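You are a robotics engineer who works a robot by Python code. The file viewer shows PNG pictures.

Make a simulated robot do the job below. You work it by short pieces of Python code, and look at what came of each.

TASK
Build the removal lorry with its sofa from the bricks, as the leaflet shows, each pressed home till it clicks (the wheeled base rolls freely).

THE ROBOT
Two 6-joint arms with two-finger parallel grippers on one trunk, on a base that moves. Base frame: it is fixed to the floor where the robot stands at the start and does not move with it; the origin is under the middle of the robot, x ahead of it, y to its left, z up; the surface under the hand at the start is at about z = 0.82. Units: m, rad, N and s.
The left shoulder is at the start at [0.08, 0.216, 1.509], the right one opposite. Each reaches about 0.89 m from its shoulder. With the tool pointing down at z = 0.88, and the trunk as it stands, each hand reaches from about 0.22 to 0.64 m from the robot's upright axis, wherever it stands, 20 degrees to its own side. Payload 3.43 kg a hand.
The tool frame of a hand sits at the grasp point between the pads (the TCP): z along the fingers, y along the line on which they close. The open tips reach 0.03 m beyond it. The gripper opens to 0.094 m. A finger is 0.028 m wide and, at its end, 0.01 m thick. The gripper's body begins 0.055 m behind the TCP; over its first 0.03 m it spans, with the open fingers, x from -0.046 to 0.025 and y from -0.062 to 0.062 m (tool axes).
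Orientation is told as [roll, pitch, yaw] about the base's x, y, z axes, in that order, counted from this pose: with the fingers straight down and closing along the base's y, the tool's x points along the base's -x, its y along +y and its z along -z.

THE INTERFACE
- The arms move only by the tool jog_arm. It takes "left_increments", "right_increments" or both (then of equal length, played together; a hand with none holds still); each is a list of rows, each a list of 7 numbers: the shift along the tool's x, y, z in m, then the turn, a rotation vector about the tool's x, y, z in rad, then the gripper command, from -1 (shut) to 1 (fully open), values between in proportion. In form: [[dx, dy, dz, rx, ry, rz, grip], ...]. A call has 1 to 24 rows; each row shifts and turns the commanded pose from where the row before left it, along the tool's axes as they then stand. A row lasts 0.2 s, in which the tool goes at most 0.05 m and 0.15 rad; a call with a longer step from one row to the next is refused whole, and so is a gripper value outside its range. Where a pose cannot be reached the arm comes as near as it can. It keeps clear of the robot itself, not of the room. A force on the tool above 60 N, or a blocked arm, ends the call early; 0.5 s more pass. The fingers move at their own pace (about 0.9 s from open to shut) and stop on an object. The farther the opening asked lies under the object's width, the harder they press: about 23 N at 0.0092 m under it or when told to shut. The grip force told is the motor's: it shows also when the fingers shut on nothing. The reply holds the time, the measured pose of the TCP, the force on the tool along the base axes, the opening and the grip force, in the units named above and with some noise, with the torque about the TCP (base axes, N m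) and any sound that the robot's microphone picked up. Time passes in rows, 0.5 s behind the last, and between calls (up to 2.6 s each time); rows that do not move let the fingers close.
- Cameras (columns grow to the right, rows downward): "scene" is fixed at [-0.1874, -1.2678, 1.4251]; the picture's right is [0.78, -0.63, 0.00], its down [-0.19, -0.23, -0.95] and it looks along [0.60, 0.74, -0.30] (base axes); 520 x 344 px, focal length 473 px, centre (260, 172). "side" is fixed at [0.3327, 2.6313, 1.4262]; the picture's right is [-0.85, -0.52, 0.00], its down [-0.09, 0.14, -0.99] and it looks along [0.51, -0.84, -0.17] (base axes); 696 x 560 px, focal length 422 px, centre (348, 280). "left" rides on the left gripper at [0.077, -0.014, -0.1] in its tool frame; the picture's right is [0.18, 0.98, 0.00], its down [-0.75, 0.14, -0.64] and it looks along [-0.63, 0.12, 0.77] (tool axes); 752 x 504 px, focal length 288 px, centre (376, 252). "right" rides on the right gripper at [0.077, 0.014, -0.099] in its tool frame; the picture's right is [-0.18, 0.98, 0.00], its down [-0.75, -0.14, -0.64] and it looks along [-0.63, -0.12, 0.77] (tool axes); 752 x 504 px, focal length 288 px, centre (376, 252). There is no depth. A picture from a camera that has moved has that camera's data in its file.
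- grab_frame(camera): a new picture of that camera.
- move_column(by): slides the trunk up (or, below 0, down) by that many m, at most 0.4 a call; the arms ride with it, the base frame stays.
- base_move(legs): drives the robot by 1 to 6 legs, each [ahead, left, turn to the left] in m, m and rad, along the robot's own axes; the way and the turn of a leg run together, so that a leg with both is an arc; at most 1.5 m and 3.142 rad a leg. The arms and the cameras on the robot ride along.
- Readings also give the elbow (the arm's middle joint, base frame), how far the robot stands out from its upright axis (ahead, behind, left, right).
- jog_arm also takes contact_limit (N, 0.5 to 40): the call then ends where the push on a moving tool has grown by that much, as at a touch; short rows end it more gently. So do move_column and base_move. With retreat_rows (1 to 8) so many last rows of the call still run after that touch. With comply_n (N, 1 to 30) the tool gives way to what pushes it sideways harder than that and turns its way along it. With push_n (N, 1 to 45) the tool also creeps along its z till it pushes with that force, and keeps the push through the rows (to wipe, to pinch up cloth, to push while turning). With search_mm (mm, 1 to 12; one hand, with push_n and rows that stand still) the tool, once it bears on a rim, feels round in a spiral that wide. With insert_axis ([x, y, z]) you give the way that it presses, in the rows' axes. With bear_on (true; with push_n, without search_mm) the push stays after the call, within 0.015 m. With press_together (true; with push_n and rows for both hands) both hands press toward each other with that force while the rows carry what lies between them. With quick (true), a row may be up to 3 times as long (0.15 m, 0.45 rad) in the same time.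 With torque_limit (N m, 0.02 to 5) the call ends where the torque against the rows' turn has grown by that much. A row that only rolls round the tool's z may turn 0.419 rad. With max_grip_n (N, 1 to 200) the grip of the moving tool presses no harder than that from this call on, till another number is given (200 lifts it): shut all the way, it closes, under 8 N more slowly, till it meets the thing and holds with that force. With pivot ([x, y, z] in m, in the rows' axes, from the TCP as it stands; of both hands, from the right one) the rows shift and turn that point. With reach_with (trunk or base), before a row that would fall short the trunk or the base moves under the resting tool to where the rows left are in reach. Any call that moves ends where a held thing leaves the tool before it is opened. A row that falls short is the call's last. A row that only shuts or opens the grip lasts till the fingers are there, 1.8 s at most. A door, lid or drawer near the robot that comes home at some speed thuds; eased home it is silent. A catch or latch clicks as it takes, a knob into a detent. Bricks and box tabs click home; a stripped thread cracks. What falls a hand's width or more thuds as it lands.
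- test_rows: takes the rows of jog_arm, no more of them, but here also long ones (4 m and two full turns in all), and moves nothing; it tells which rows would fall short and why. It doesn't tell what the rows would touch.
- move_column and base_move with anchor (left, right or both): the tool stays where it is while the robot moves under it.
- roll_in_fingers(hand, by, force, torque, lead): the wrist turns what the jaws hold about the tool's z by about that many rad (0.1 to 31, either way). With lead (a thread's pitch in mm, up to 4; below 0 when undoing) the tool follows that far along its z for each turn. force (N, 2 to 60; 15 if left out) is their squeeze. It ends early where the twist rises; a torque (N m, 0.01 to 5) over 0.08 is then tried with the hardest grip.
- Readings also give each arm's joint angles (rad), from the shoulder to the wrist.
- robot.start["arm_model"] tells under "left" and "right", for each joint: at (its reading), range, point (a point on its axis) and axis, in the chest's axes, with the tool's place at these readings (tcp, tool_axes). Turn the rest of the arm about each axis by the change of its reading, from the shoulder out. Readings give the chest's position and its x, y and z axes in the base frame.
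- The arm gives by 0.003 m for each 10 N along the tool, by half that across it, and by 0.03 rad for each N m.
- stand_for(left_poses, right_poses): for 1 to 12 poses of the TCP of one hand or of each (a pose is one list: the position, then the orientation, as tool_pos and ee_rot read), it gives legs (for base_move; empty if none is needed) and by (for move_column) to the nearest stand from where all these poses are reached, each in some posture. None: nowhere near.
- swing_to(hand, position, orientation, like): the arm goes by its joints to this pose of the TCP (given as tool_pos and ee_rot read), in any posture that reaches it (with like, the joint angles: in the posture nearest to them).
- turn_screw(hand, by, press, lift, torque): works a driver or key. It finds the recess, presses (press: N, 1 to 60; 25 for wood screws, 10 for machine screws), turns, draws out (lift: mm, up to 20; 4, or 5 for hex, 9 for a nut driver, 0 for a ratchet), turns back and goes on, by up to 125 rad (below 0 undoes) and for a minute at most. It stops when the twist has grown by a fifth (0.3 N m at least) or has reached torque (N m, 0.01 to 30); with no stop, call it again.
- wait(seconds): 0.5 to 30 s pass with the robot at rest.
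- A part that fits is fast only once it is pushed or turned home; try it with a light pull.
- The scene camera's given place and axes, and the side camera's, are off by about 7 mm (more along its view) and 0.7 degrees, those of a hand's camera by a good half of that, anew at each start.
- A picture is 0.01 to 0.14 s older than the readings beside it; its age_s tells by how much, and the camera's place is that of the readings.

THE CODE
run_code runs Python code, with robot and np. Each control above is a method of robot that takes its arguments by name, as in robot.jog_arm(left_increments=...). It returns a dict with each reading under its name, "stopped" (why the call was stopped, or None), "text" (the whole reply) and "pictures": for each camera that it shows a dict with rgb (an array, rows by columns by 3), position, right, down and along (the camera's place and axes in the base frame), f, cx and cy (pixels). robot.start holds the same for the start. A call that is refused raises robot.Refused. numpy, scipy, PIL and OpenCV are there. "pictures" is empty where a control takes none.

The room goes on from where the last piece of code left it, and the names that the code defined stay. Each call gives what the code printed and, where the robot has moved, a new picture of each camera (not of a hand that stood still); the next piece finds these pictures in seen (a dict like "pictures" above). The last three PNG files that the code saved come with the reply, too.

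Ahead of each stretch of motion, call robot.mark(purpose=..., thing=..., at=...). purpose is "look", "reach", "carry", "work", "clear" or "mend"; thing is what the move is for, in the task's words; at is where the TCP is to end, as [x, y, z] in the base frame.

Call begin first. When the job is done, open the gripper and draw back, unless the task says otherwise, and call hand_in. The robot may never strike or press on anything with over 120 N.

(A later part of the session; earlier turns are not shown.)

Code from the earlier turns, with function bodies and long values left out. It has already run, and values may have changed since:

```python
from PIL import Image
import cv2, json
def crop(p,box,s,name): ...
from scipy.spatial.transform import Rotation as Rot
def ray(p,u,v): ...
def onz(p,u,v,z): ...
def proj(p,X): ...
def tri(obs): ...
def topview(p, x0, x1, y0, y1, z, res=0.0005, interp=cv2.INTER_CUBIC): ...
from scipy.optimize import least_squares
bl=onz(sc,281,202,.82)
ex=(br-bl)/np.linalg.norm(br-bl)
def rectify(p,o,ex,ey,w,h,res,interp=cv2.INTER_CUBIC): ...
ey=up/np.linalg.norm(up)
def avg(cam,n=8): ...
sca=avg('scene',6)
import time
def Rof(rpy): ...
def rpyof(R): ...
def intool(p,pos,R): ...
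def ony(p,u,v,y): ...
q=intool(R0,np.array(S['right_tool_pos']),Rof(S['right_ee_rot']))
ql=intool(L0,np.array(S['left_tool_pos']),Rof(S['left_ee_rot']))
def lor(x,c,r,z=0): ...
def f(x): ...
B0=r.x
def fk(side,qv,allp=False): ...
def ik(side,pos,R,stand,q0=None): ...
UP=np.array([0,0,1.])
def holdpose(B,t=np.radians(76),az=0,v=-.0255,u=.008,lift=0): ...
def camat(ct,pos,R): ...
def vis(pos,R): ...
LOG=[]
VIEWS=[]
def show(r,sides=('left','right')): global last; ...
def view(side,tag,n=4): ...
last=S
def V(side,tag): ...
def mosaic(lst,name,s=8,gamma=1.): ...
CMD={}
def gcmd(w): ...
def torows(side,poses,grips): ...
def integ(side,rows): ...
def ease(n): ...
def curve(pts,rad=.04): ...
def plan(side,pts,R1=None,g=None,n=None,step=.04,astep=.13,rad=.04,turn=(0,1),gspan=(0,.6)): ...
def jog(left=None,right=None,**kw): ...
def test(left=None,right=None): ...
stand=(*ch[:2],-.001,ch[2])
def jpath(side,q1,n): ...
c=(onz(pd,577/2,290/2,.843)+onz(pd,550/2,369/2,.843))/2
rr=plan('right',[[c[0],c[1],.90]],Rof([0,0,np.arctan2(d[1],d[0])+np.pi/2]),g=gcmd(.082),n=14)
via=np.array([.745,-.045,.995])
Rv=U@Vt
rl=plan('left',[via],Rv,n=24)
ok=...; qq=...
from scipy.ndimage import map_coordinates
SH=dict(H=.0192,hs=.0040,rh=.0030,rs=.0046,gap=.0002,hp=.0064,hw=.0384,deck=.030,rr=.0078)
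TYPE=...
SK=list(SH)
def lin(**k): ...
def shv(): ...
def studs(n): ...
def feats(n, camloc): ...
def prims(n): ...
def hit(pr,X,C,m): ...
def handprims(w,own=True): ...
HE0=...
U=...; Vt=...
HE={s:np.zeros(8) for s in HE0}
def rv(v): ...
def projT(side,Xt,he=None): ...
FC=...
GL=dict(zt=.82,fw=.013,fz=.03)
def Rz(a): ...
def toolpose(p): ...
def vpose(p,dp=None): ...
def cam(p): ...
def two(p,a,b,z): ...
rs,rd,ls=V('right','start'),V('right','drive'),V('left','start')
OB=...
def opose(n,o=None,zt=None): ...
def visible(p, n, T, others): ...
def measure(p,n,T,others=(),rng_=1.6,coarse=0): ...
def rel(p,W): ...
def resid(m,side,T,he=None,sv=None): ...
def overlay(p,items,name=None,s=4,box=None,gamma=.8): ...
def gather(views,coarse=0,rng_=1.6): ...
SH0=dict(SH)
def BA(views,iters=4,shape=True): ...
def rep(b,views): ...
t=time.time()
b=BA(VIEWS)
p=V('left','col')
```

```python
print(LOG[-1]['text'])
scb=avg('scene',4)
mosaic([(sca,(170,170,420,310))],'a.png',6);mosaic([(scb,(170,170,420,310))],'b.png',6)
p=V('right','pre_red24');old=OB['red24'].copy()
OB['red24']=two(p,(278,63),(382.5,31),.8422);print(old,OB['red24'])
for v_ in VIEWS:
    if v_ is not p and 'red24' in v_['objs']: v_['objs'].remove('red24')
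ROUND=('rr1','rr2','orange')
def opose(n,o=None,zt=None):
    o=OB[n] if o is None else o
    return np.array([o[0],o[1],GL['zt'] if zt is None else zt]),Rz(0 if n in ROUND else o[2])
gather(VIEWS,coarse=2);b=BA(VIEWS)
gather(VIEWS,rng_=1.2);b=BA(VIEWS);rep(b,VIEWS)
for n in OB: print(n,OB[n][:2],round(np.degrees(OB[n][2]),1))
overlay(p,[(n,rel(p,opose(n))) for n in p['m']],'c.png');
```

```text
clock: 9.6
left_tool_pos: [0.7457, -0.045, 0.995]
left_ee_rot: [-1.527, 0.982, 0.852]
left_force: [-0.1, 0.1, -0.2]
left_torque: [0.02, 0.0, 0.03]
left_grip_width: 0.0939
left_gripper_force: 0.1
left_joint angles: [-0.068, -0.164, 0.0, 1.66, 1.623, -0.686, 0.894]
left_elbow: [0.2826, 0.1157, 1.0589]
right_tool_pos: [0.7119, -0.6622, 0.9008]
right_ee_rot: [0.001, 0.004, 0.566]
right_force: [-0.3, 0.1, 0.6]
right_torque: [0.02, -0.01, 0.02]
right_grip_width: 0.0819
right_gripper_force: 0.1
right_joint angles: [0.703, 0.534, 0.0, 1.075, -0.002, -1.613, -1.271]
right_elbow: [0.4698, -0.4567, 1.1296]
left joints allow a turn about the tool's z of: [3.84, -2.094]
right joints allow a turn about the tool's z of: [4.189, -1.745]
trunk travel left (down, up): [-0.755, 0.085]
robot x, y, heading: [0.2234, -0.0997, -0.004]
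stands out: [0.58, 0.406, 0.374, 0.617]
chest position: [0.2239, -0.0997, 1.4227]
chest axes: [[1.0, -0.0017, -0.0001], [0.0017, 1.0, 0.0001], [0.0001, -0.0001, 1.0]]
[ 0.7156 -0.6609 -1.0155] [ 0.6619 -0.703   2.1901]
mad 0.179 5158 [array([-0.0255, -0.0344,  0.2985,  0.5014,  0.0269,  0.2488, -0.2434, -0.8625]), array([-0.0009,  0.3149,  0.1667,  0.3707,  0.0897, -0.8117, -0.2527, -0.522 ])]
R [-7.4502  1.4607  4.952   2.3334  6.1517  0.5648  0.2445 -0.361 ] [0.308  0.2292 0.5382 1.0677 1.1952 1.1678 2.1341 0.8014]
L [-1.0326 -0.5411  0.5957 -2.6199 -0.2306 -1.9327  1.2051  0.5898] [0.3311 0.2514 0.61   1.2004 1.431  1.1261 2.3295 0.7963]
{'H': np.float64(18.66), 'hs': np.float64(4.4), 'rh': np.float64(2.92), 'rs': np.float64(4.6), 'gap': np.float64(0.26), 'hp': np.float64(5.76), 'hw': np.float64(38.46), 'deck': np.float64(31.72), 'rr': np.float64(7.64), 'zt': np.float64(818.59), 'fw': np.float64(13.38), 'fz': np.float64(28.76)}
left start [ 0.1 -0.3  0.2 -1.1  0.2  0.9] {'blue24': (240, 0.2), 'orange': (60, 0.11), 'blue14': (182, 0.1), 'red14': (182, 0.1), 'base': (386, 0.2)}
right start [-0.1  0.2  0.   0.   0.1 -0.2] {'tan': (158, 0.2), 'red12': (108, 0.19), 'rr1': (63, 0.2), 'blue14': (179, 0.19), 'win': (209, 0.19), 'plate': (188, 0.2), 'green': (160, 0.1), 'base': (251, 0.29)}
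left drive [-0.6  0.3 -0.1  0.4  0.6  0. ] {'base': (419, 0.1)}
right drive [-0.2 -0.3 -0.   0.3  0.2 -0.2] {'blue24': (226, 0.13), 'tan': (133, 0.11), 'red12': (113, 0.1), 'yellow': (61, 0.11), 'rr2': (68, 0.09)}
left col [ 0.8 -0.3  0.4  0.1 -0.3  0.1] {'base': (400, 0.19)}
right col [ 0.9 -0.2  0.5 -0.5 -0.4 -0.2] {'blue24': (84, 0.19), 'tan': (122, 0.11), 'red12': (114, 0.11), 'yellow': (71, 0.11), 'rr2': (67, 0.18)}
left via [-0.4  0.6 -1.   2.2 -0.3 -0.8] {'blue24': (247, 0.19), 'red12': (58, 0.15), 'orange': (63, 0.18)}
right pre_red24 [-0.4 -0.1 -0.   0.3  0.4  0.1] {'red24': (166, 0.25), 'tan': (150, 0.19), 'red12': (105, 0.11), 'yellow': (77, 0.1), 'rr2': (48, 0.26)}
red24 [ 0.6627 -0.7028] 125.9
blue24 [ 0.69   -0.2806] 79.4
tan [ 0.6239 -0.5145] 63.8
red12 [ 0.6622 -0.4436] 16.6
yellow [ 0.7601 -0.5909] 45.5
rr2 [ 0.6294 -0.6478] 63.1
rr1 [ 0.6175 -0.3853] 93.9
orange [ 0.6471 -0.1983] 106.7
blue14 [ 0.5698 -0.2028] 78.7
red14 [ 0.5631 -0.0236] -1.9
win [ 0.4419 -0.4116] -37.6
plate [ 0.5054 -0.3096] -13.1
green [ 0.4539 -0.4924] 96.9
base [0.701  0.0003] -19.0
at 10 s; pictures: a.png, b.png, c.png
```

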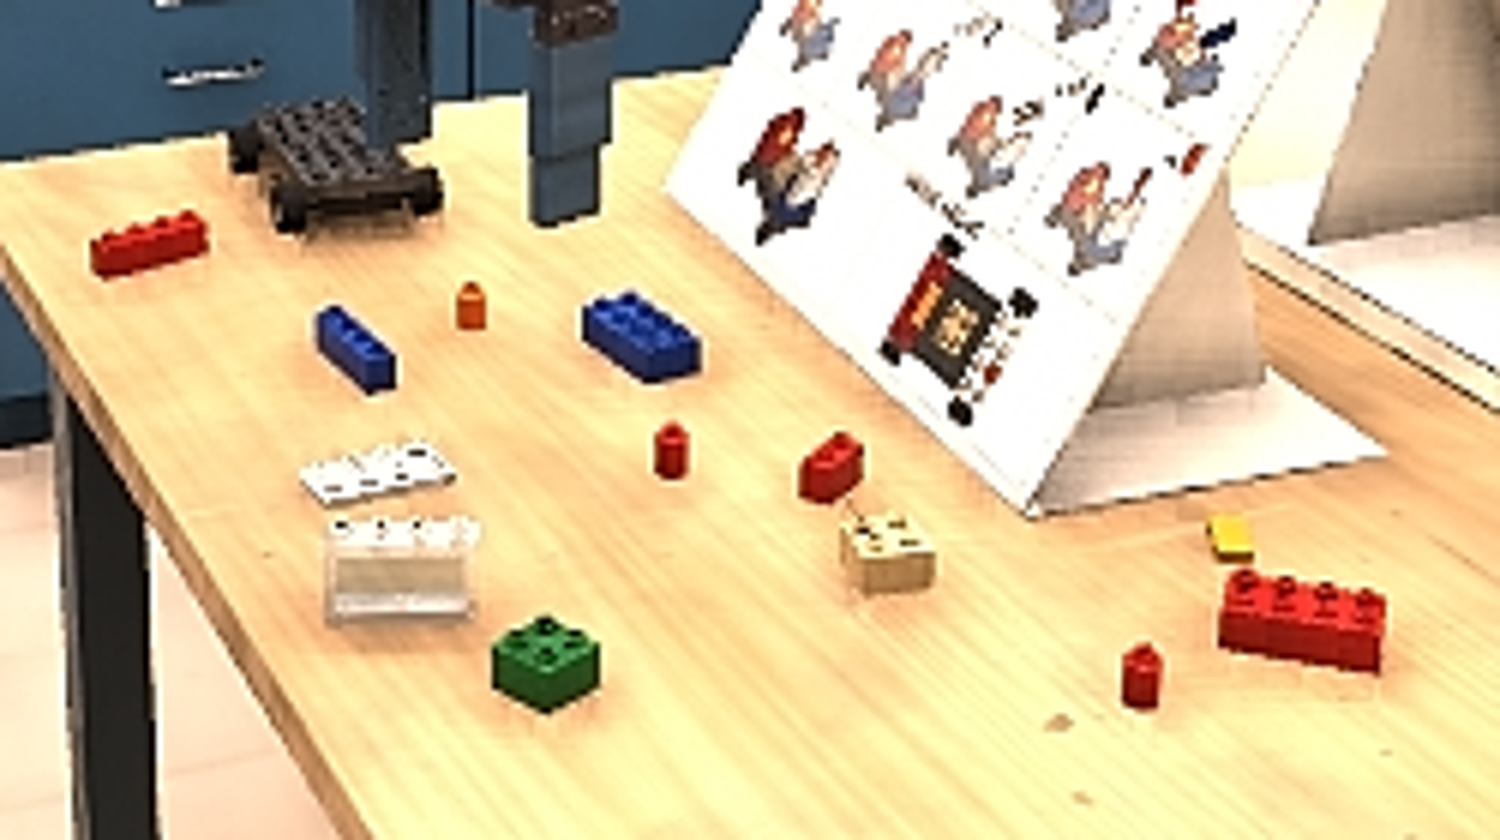

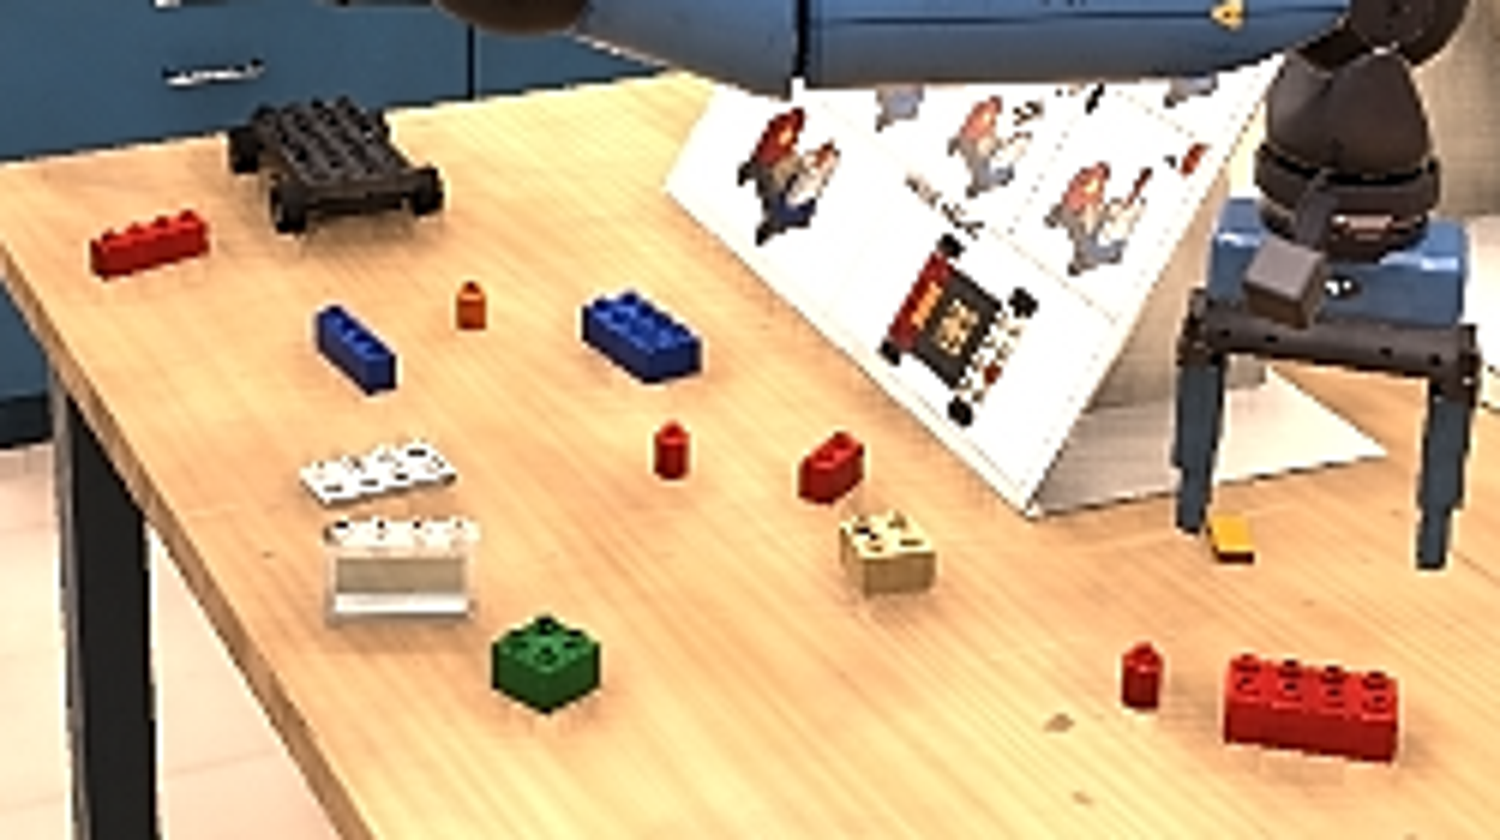

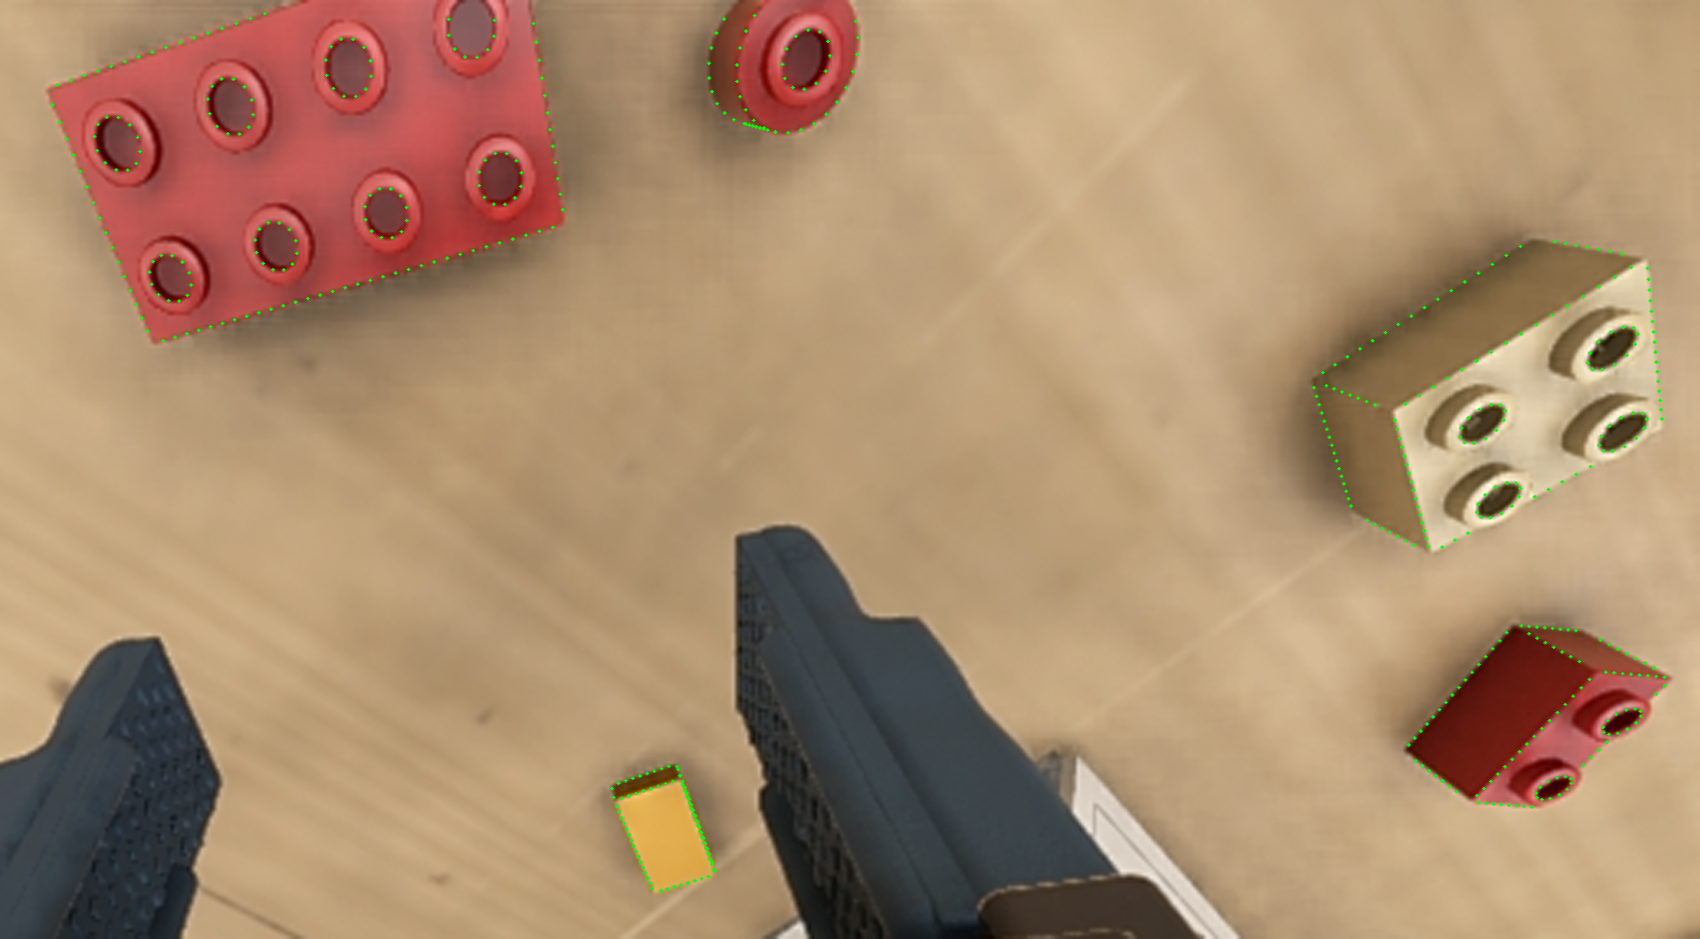

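```python
def holdpose(t=np.radians(76),v=-.0255,u=.008,lift=0):
    o,Rb=opose('base');a=Rb[:,0]
    z=a*np.sin(t)-UP*np.cos(t);x=a*np.cos(t)+UP*np.sin(t);y=np.cross(z,x);R=np.c_[x,y,z]
    c=o+Rb@[v,u,SH['deck']+SH['hs']+lift]
    return c-R@np.array([-GL['fw'],.052,GL['fz']]),R
hp,hR=holdpose(lift=.012);print(hp)
rl=plan('left',[hp+[.004,-.004,.035],hp],hR,turn=(0,.8),astep=.1)
low=min((lambda P_:min((P_[0]+P_[1]@[a*.014,b*.057,.03])[2] for a in(1,-1) for b in(1,-1)))(integ('left',rl[:i+1])) for i in range(len(rl)));print(len(rl),low)
o=OB['red24'];Rg=Rof([0,0,o[2]-np.pi/2])
rr=plan('right',[[o[0],o[1],.884]],Rg,g=gcmd(.077),n=7)
test(rl,rr)
robot.mark(purpose='reach',thing='wheeled base (left hand) and red 2x4 brick (right hand)',at=[o[0],o[1],.884])
r=jog(rl,rr)
def newview(side,tag,objs=None,n=4,coarse=4,quiet=False):
    p=view(side,tag,n);p['objs']=list(LOOSE if objs is None else objs);vpose(p)
    gather([p],coarse=coarse);fitview(p);gather([p],rng_=1.3);fitview(p)
    if not quiet:print(side,tag,(p['dp']*1e3).round(1),{n:(len(m['r']),round(float(np.median(abs(m['r']))),2)) for n,m in p['m'].items()})
    return p
def gn(fn,x,mu,sg,wts,iters=5,s0=.35):
    x=np.array(x,float)
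    for it in range(iters):
        r0=fn(x);J=np.stack([(fn(x+1e-6*e_)-r0)/1e-6 for e_ in np.eye(len(x))],1)
        W=wts/(1+(r0/max(s0,1.5*np.median(abs(r0))))**2)/.7**2
        Hm=J.T@(J*W[:,None])+np.diag(1/sg**2);x=x-np.linalg.solve(Hm,J.T@(W*r0)+(x-mu)/sg**2)
    return x,np.sqrt(np.diag(np.linalg.inv(Hm))),fn(x)
def fitview(p):
    if not p['m']: return
    def fn(y):
        t,R=vpose(p,y);o=[]
        for n,m in p['m'].items():
            W=opose(n);m['r']=resid(m,p['side'],(R.T@(W[0]-t),R.T@W[1]));o.append(m['r'])
        return np.concatenate(o)
    p['dp'],_,_=gn(fn,p['dp'],np.zeros(6),np.array([.0006]*3+[.0012]*3),np.concatenate([m['w'] for m in p['m'].values()]))
LOOSE=list(OB)
pl=newview('left','prehold');pr=newview('right','pre_red24b')
overlay(pl,[(n,rel(pl,opose(n))) for n in pl['m']],'a.png');overlay(pr,[(n,rel(pr,opose(n))) for n in pr['m']],'b.png');
```

```text
[0.6732 0.0734 0.8867]
12 0.8658159540831302
every row is in reach
t 12.3 stopped: None chest [0.224, -0.0996, 1.4227]
  left [0.6738, 0.0733, 0.886] [0.001, 1.327, 2.807] F [0.8, 0.2, 0.2] T [-0.01, -0.01, 0.0] w 0.0939 0.1
  right [0.6623, -0.7033, 0.884] [0.0, -0.001, 0.625] F [-0.1, -0.2, -0.1] T [0.0, -0.03, 0.01] w 0.0772 0.1
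   left joints allow a turn about the tool's z of : [4.189, -1.745]
   right joints allow a turn about the tool's z of : [4.363, -1.571]
   left meas-cmd mm [ 0.6 -0.1 -0.7] rot [-0.0004 -0.0004 -0.0032]
   right meas-cmd mm [-0.4 -0.5  0. ] rot [ 0.0006 -0.0008 -0.0011]
left prehold [-0.4  0.8  0.1 -3.5  1.4 -0.3] {'blue24': (228, 0.19), 'orange': (61, 0.19), 'blue14': (27, 0.29), 'base': (306, 0.21)}
right pre_red24b [ 0.4  0.2  0.3 -1.4 -0.  -0.2] {'red24': (238, 0.19), 'tan': (112, 0.19), 'rr2': (17, 0.36)}
at 12 s; pictures: scene, right, left, side, a.png, b.png
```

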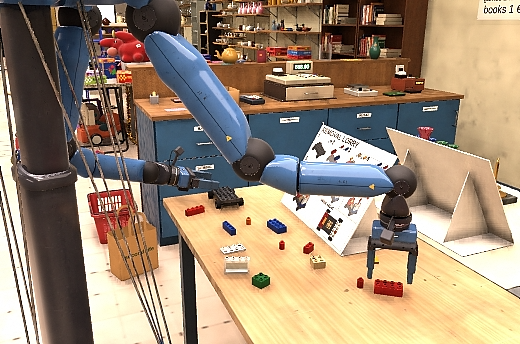

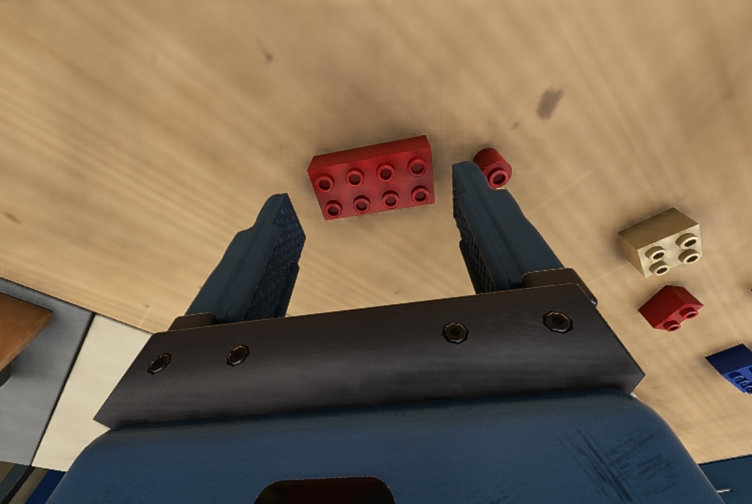

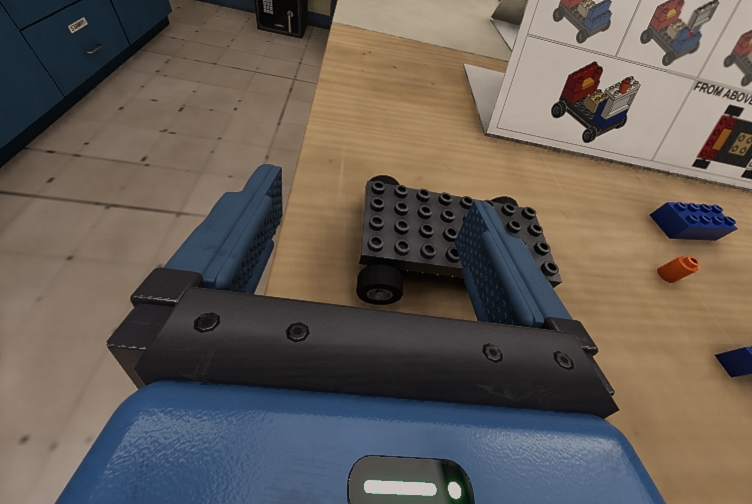

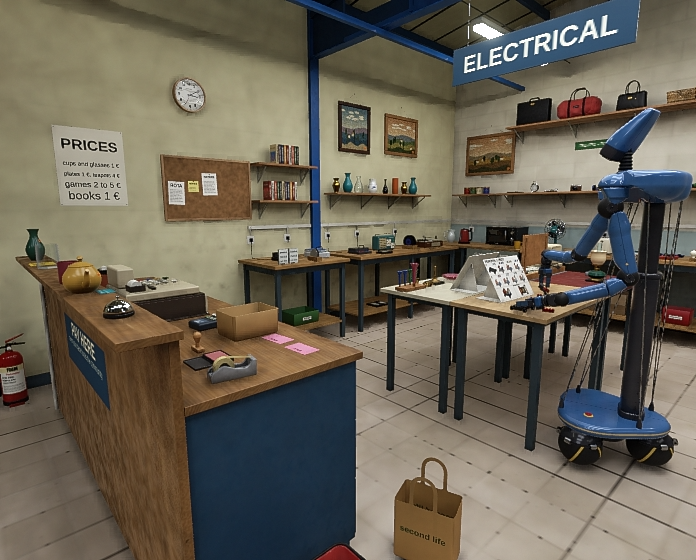

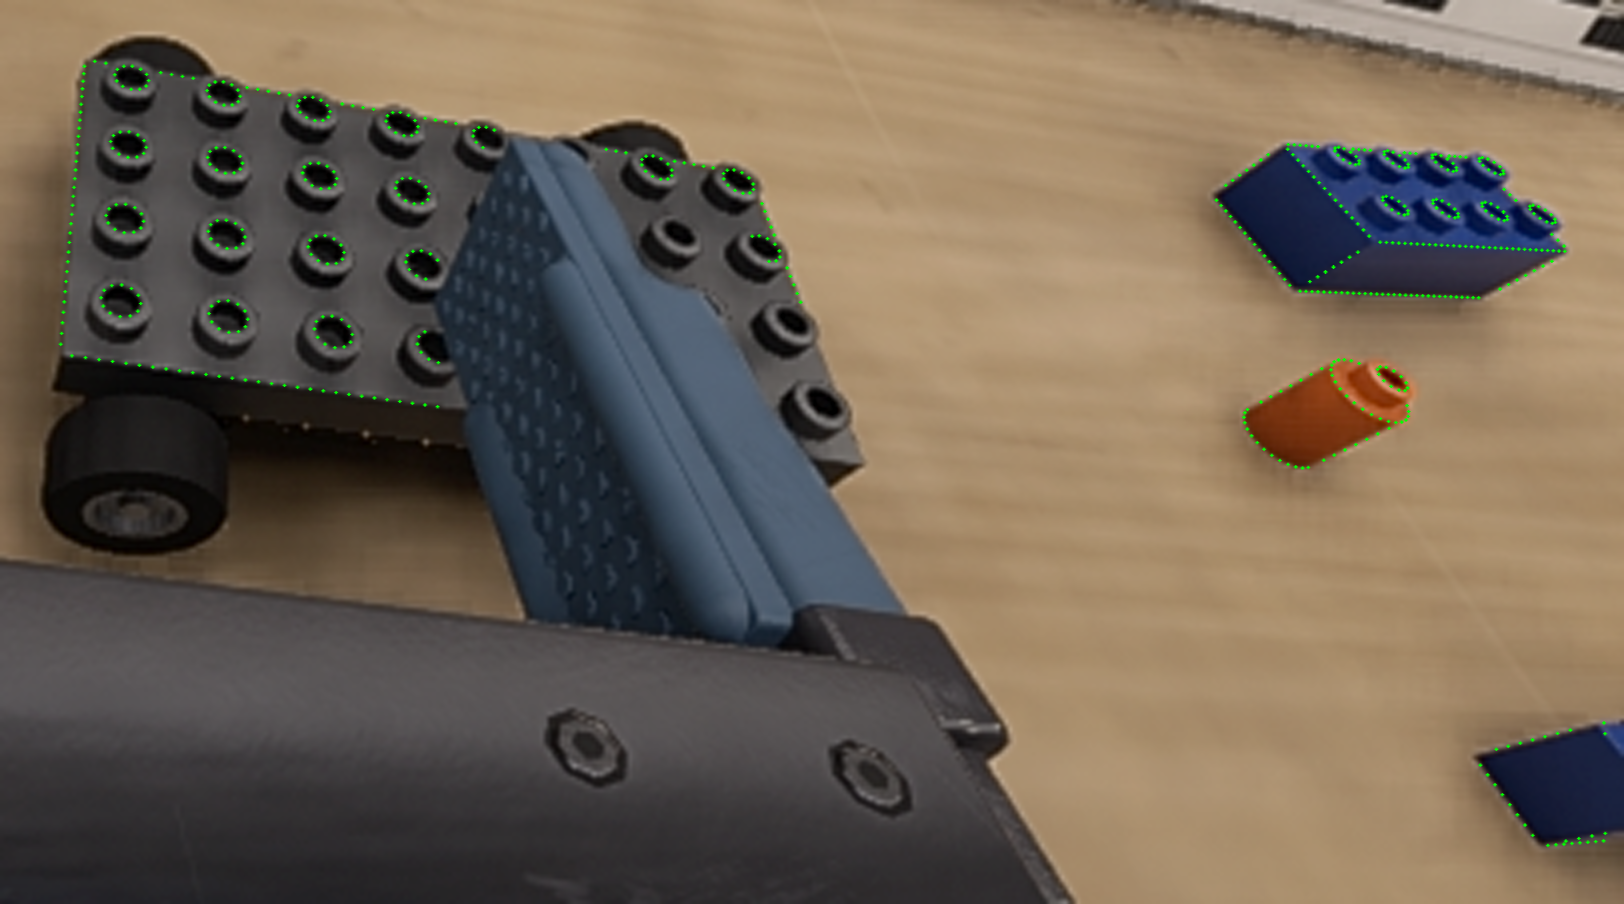

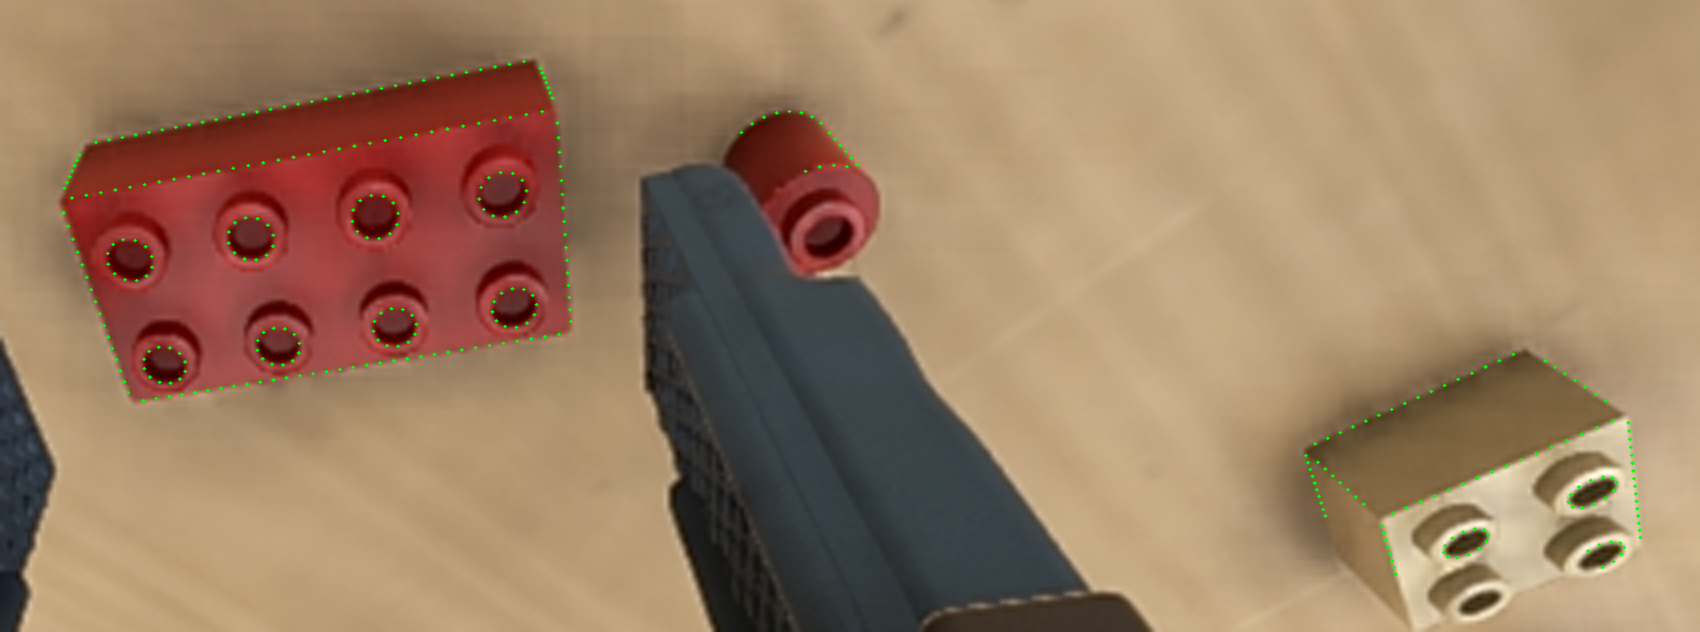

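```python
gather(VIEWS,rng_=1.2);b=BA(VIEWS);print(HE['right']*1e3,HE['left']*1e3,{k:round(float(v)*1e3,2) for k,v in {**SH,**GL}.items()},OB['base'])
def tocmd(p,pos,R):
    # command that brings the tool from where this view says it is to (pos,R)
    t,Rv_=vpose(p);c,cR=p['cmd']
    return c+(np.array(pos)-t),R@Rv_.T@cR
hp,hR=holdpose(lift=-.0012);cp,cR=tocmd(pl,hp,hR);print(cp-CMD['left'][0])
rl=plan('left',[cp+[0,0,.005],cp],None,n=7,rad=.002)
o=OB['red24'];Rg=Rof([0,0,o[2]-np.pi/2]);gp,gR=tocmd(pr,[o[0],o[1],GL['zt']+GL['fz']+.005],Rg);print(gp-CMD['right'][0])
rr=plan('right',[gp],gR,n=5);g=rr[-1][6];rr+=[[0,0,0,0,0,0,g],[0,0,0,0,0,0,-1]]
robot.mark(purpose='reach',thing='red 2x4 brick (left hand holds the wheeled base down)',at=list(map(float,gp)))
r=jog(rl,rr)
pl=newview('left','hold');pr=view('right','grip_red24');vpose(pr)
def fitheld(p,n,T0,sg=(.003,.003,.003,.03,.03,.03),others=(),coarse=3):
    y=np.zeros(6);Tof=lambda y:(T0[0]+y[:3],rv(y[3:])@T0[1]);sg=np.array(sg,float)
    if n in ROUND: sg[5]=1e-6
    for co,rg in((coarse,1.6),(0,1.3),(0,1.1)):
        m=measure(p,n,Tof(y),others,rng_=rg,coarse=co)
        y,sd,r_=gn(lambda y:resid(m,p['side'],Tof(y)),y,np.zeros(6),sg,m['w'])
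    T=Tof(y);up_=T[1][:,2]
    print('held',n,'bottom centre in tool',(T[0]*1e3).round(2),'tilt',up_[:2].round(4),'xaxis',T[1][:,0].round(4),'sd',(sd*1e3).round(2),len(r_),np.median(abs(r_)).round(2))
    return T
Th=fitheld(pr,'red24',rel(pr,opose('red24')));overlay(pr,[('red24',Th)],'a.png',7);
```

```text
[-7.5471  1.437   4.7899  2.125   6.8588  0.714  -0.2542  0.0386] [-1.0612 -0.8272  0.6846 -3.6608 -0.9118 -3.3571  0.4752  0.1933] {'H': 18.68, 'hs': 4.38, 'rh': 2.9, 'rs': 4.6, 'gap': 0.26, 'hp': 5.78, 'hw': 38.5, 'deck': 31.96, 'rr': 7.62, 'zt': 818.61, 'fw': 13.38, 'fz': 28.66} [ 0.701   0.0003 -0.3308]
[ 0.0001 -0.0008 -0.013 ]
[-0.0003  0.     -0.0313]
t 15.3 stopped: None chest [0.2246, -0.1001, 1.4225]
  left [0.6739, 0.0735, 0.876] [0.044, 1.333, 2.851] F [-0.6, 0.5, 6.3] T [-0.36, -0.02, 0.01] w 0.0939 0.0
  right [0.6615, -0.7046, 0.8535] [0.007, -0.001, 0.624] F [0.4, -0.4, 0.5] T [-0.02, -0.02, 0.01] w 0.0634 23.3
   left joints allow a turn about the tool's z of : [4.189, -1.745]
   right joints allow a turn about the tool's z of : [4.363, -1.571]
   left meas-cmd mm [0.7 0.8 2.4] rot [-0.012 -0.003 -0.001]
   right meas-cmd mm [-0.9 -1.9  0.8] rot [ 0.0057  0.0019 -0.0044]
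left hold [ 0.2 -0.3  1.1 -0.8 -0.2 -1.5] {'blue24': (227, 0.19), 'orange': (61, 0.17), 'base': (355, 0.17)}
held red24 bottom centre in tool [-1.19 -0.19 33.88] tilt [ 0.0049 -0.0064] xaxis [ 0.0019  1.     -0.0063] sd [0.14 0.17 0.2  7.6  3.61 4.47] 181 0.11
at 15 s; pictures: scene, right, left, side, a.png
```

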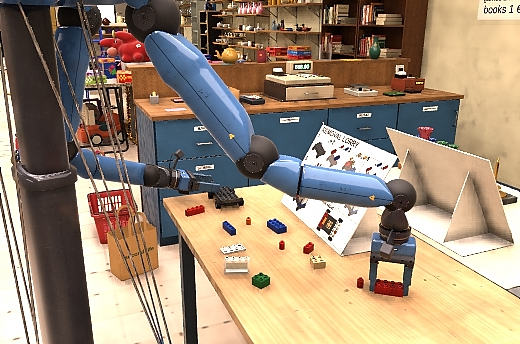

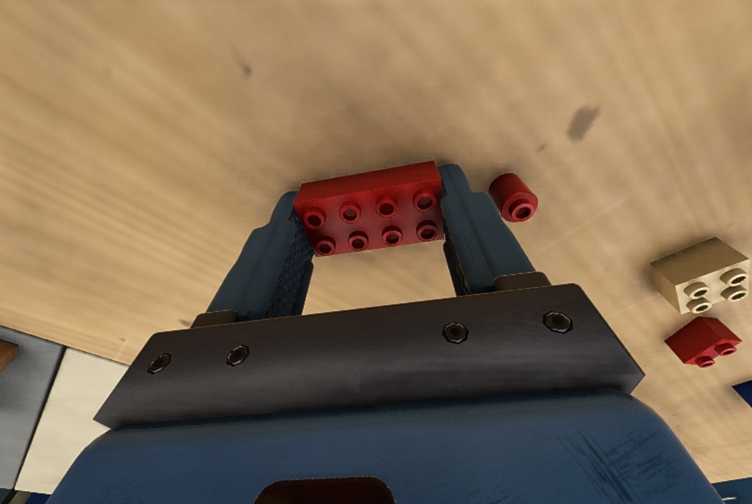

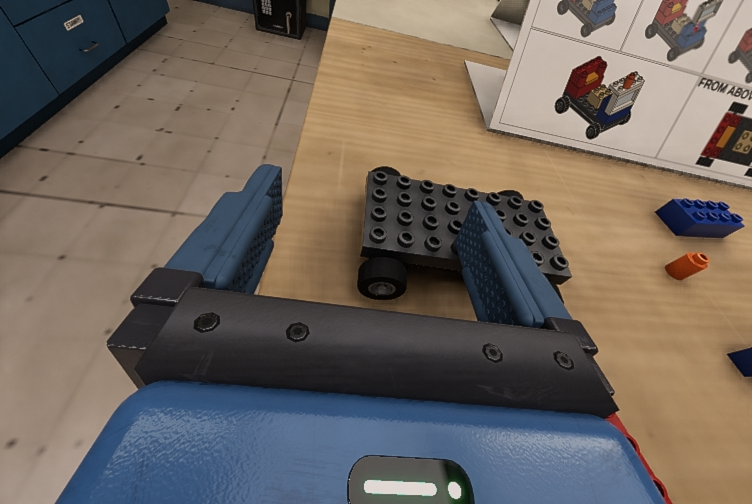

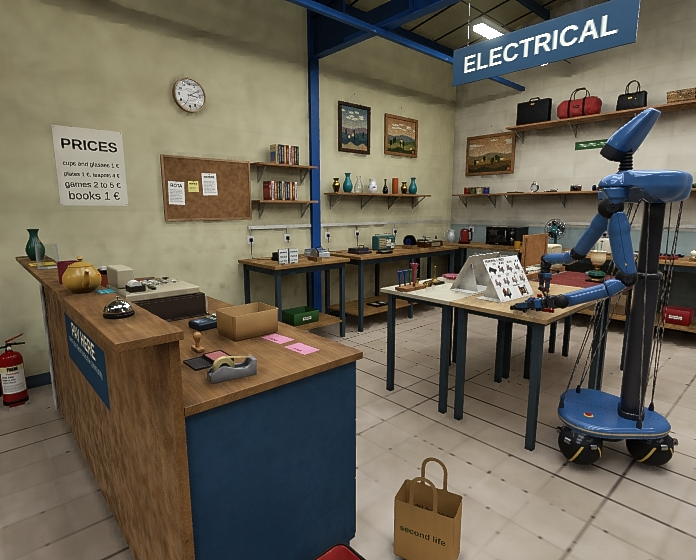

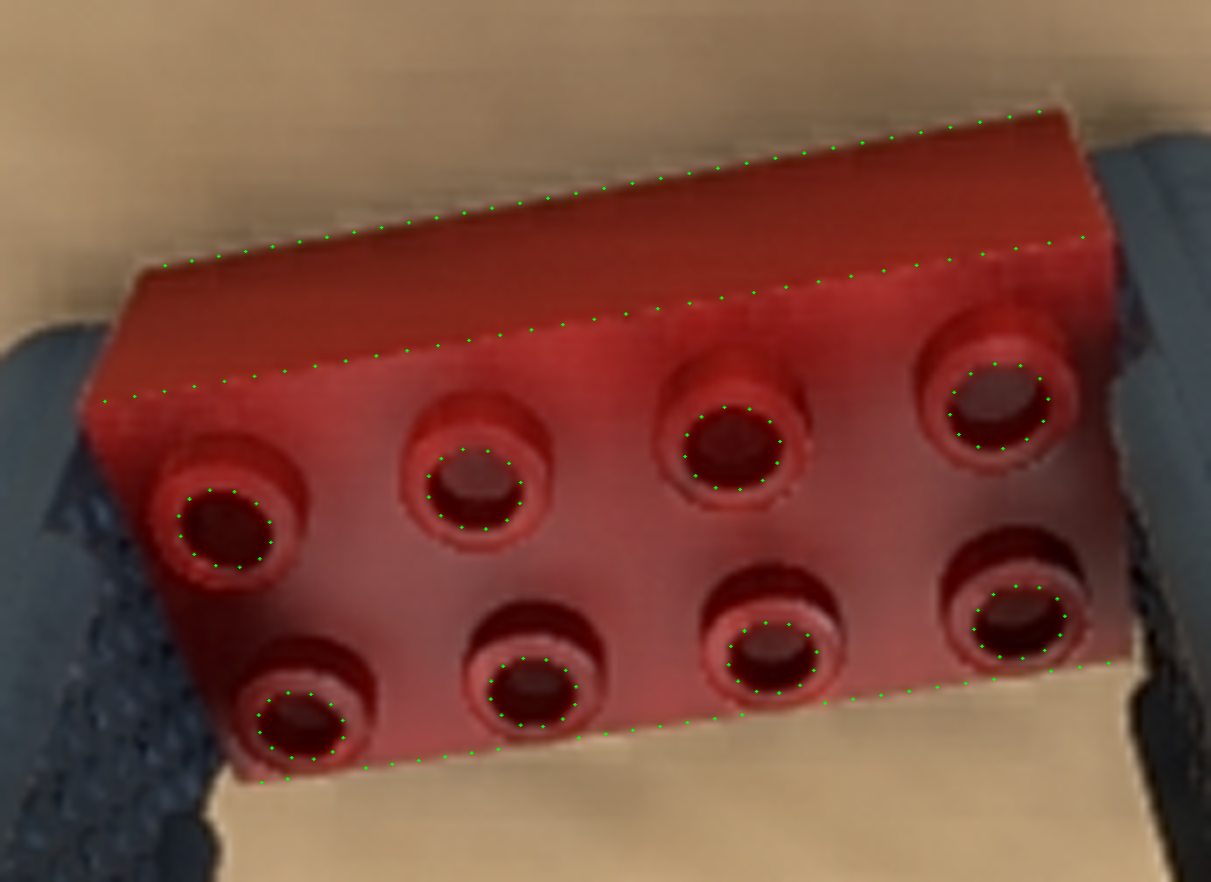

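```python
LOOSE.remove('red24');pr['objs']=[]
HB=.0192
# place of each brick on the base: (v, u, height of its bottom over the deck)
SLOT=dict(red24=(0,.048,0),blue24=(0,-.048,0),tan=(0,0,0),yellow=(0,.040,HB),blue14=(0,-.040,HB),red14=(0,.056,HB),rr1=(.024,.040,HB),rr2=(-.024,.040,HB),win=(0,-.056,HB),plate=(0,-.048,3*HB),orange=(-.008,-.056,3*HB+.0064))
BUILT=[]
def slot(n,B=None):
    o,Rb=opose('base') if B is None else B
    if n=='base': return o,Rb
    v,u,h=SLOT[n];hk=TYPE[n][2];nom={'H':.0192,'hp':.0064,'hw':.0384}[hk]
    return o+Rb@[v,u,SH['deck']+h+nom-SH[hk]],Rb
def toolfor(n,Th,yaw,lift):
    # tool pose (upright) that puts the held brick over its slot
    W=slot(n);R=Rof([0,0,yaw])
    if n not in ROUND:
        a=(R@Th[1])[:,0];e=(np.arctan2(W[1][1,0],W[1][0,0])-np.arctan2(a[1],a[0])+np.pi/4)%(np.pi/2)-np.pi/4;R=Rz(e)@R
    return W[0]+[0,0,lift]-R@Th[0],R
YP=OB['base'][2]+np.pi/2
tp,tR=toolfor('red24',Th,YP,.012);print(tp)
c0=CMD['right'][0]
rr=plan('right',[[c0[0],c0[1],.915],[.64,-.5,.935],[tp[0]+.01,tp[1]-.06,.945],[tp[0],tp[1],.94],tp],tR,n=24,turn=(.08,.8),rad=.05)
print(max(np.linalg.norm(r[:3]) for r in rr))
rl=plan('left',[CMD['left'][0]-[0,0,.0017]],n=4)
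test(rl,rr)
```

```text
[0.716  0.0446 0.897 ]
0.044413853533165126
every row is in reach
at 15 s; pictures: scene, side
```

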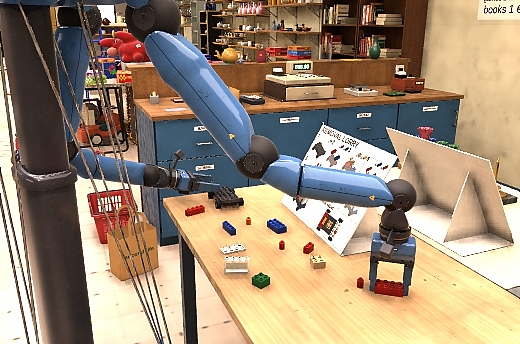

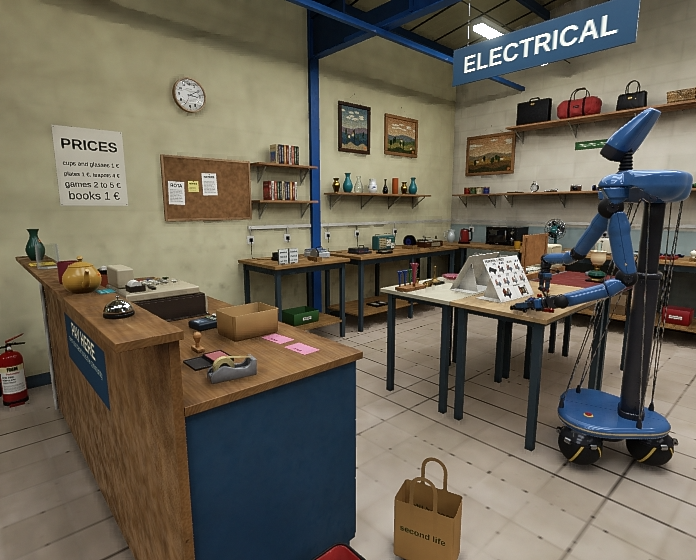

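```python
robot.mark(purpose='carry',thing='red 2x4 brick (sofa seat)',at=list(map(float,tp)))
r=jog(rl,rr)
def otherhand(p):
    s='left' if p['side']=='right' else 'right'
    return (handprims(last[s+'_grip_width'],False),rel(p,(np.array(last[s+'_tool_pos']),Rof(last[s+'_ee_rot']))))
def fitlorry(p,extra=(),coarse=3,tilt=.0015,names=None):
    # pose of the lorry (world frame as this view has it), all built parts together
    names=['base']+BUILT if names is None else names;o,Rb=opose('base');y=np.zeros(6)
    Bof=lambda y:(o+y[:3]+UP*.04-rv(y[3:])@UP*.04,rv(y[3:])@Rb);oh=p.setdefault('oh',otherhand(p));oh=([(a[0],a[1]-.002,a[2]+.002) if a[0]=='b' else a for a in oh[0]],oh[1])
    for co,rg in((coarse,1.6),(0,1.3),(0,1.1)):
        Ts={n:rel(p,slot(n,Bof(y))) for n in ['base']+BUILT};ms={}
        for n in names:
            m=measure(p,n,Ts[n],[oh,*extra]+[(prims(a),Ts[a]) for a in Ts if a!=n],rng_=rg,coarse=co)
            if m is not None and len(m['w'])>10: ms[n]=m
        y,sd,r_=gn(lambda y:np.concatenate([resid(m,p['side'],rel(p,slot(n,Bof(y)))) for n,m in ms.items()]),y,np.zeros(6),np.array([.005,.005,.001,tilt,tilt,.03]),np.concatenate([m['w'] for m in ms.values()]))
    print(p['side'],'lorry shift',(y*1e3).round(2),'sd',(sd*1e3).round(2),{n:(len(m['w']),round(float(np.median(abs(resid(m,p['side'],rel(p,slot(n,Bof(y))))))),2)) for n,m in ms.items()})
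    return Bof(y)
def offs(n,W,B):
    s_=slot(n,B);d=s_[1].T@(W[0]-s_[0]);a=s_[1].T@W[1];e=(np.arctan2(a[1,0],a[0,0])+np.pi/4)%(np.pi/2)-np.pi/4
    if n in ROUND:e=0.
    print('   offset v,u,z mm',(d*1e3).round(2),'yaw',round(e,4),'tilt',a[:2,2].round(4));return d,e
def world(p,T):
    t,R=vpose(p);return t+R@T[0],R@T[1]
def check(n,tag,sg=(.001,.001,.001,.004,.008,.01),img=True):
    global pr,pl,Th,Br,Bl
    pr=view('right',tag+n);vpose(pr);pr['objs']=[];pl=view('left',tag+n);vpose(pl);pl['objs']=[]
    Th=fitheld(pr,n,Th,sg);Br=fitlorry(pr,[(prims(n),Th)]);W=world(pr,Th);d,e=offs(n,W,Br)
    Bl=fitlorry(pl,[(prims(n),rel(pl,W))])
    Wl=(Bl[0]+Bl[1]@Br[1].T@(W[0]-Br[0]),Bl[1]@Br[1].T@W[1]);Tl=rel(pl,Wl);dl=None
    try:
        import io,contextlib
        with contextlib.redirect_stdout(io.StringIO()) as f_: Tl=fitheld(pl,n,Tl,(.001,.001,.001,.006,.006,.006),[pl['oh']]+[(prims(a),rel(pl,slot(a,Bl))) for a in BUILT],coarse=2)
        print('   left:',f_.getvalue().split('sd')[1].strip());dl,_=offs(n,world(pl,Tl),Bl)
    except Exception as ex_: print('left sees too little',ex_)
    if img:
        a=overlay(pr,[(n,Th)]+[(k,rel(pr,slot(k,Br))) for k in['base']+BUILT],None,4);b=overlay(pl,[(n,Tl)]+[(k,rel(pl,slot(k,Bl))) for k in['base']+BUILT],None,4)
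        H=max(a.shape[0],b.shape[0]);Image.fromarray(np.hstack([np.pad(i,((0,H-i.shape[0]),(0,0),(0,0))) for i in(a,b)])).save('a.png')
    return d,e,dl
d,e,dl=check('red24','hover_')
```

```text
t 20.5 stopped: None chest [0.2244, -0.1, 1.4225]
  left [0.6735, 0.0731, 0.8758] [0.057, 1.335, 2.861] F [1.0, 1.2, 8.6] T [-0.5, -0.06, 0.03] w 0.0939 0.1
  right [0.7167, 0.0452, 0.8976] [0.005, 0.001, 1.236] F [-0.1, -0.1, 0.2] T [0.0, -0.01, 0.01] w 0.0634 23.3
   left joints allow a turn about the tool's z of : [4.189, -1.745]
   right joints allow a turn about the tool's z of : [3.491, -2.443]
   left meas-cmd mm [0.3 0.4 3.9] rot [-0.0155 -0.0041 -0.0036]
   right meas-cmd mm [0.7 0.6 0.6] rot [ 0.0007  0.0051 -0.0022]
held red24 bottom centre in tool [-0.94 -0.17 33.65] tilt [-0.0015 -0.0064] xaxis [ 0.0008  1.     -0.0064] sd [0.13 0.09 0.18 3.43 3.31 2.64] 186 0.12
right lorry shift [-0.2   0.57 -0.54 -0.1   0.08  1.85] sd [0.05 0.04 0.17 1.47 1.46 1.42] {'base': (207, 0.2)}
   offset v,u,z mm [ 0.61 -0.16 13.42] yaw -0.0037 tilt [0.0124 0.0024]
left lorry shift [-0.29 -0.6  -0.95  0.46  0.1   1.74] sd [0.15 0.19 0.19 1.41 1.39 1.99] {'base': (123, 0.15)}
   left: [0.66 0.11 0.86 3.19 5.88 4.31] 59 0.11
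   offset v,u,z mm [ 0.34  0.01 13.27] yaw -0.0054 tilt [ 0.0118 -0.0005]
at 21 s; pictures: scene, right, side, a.png
```

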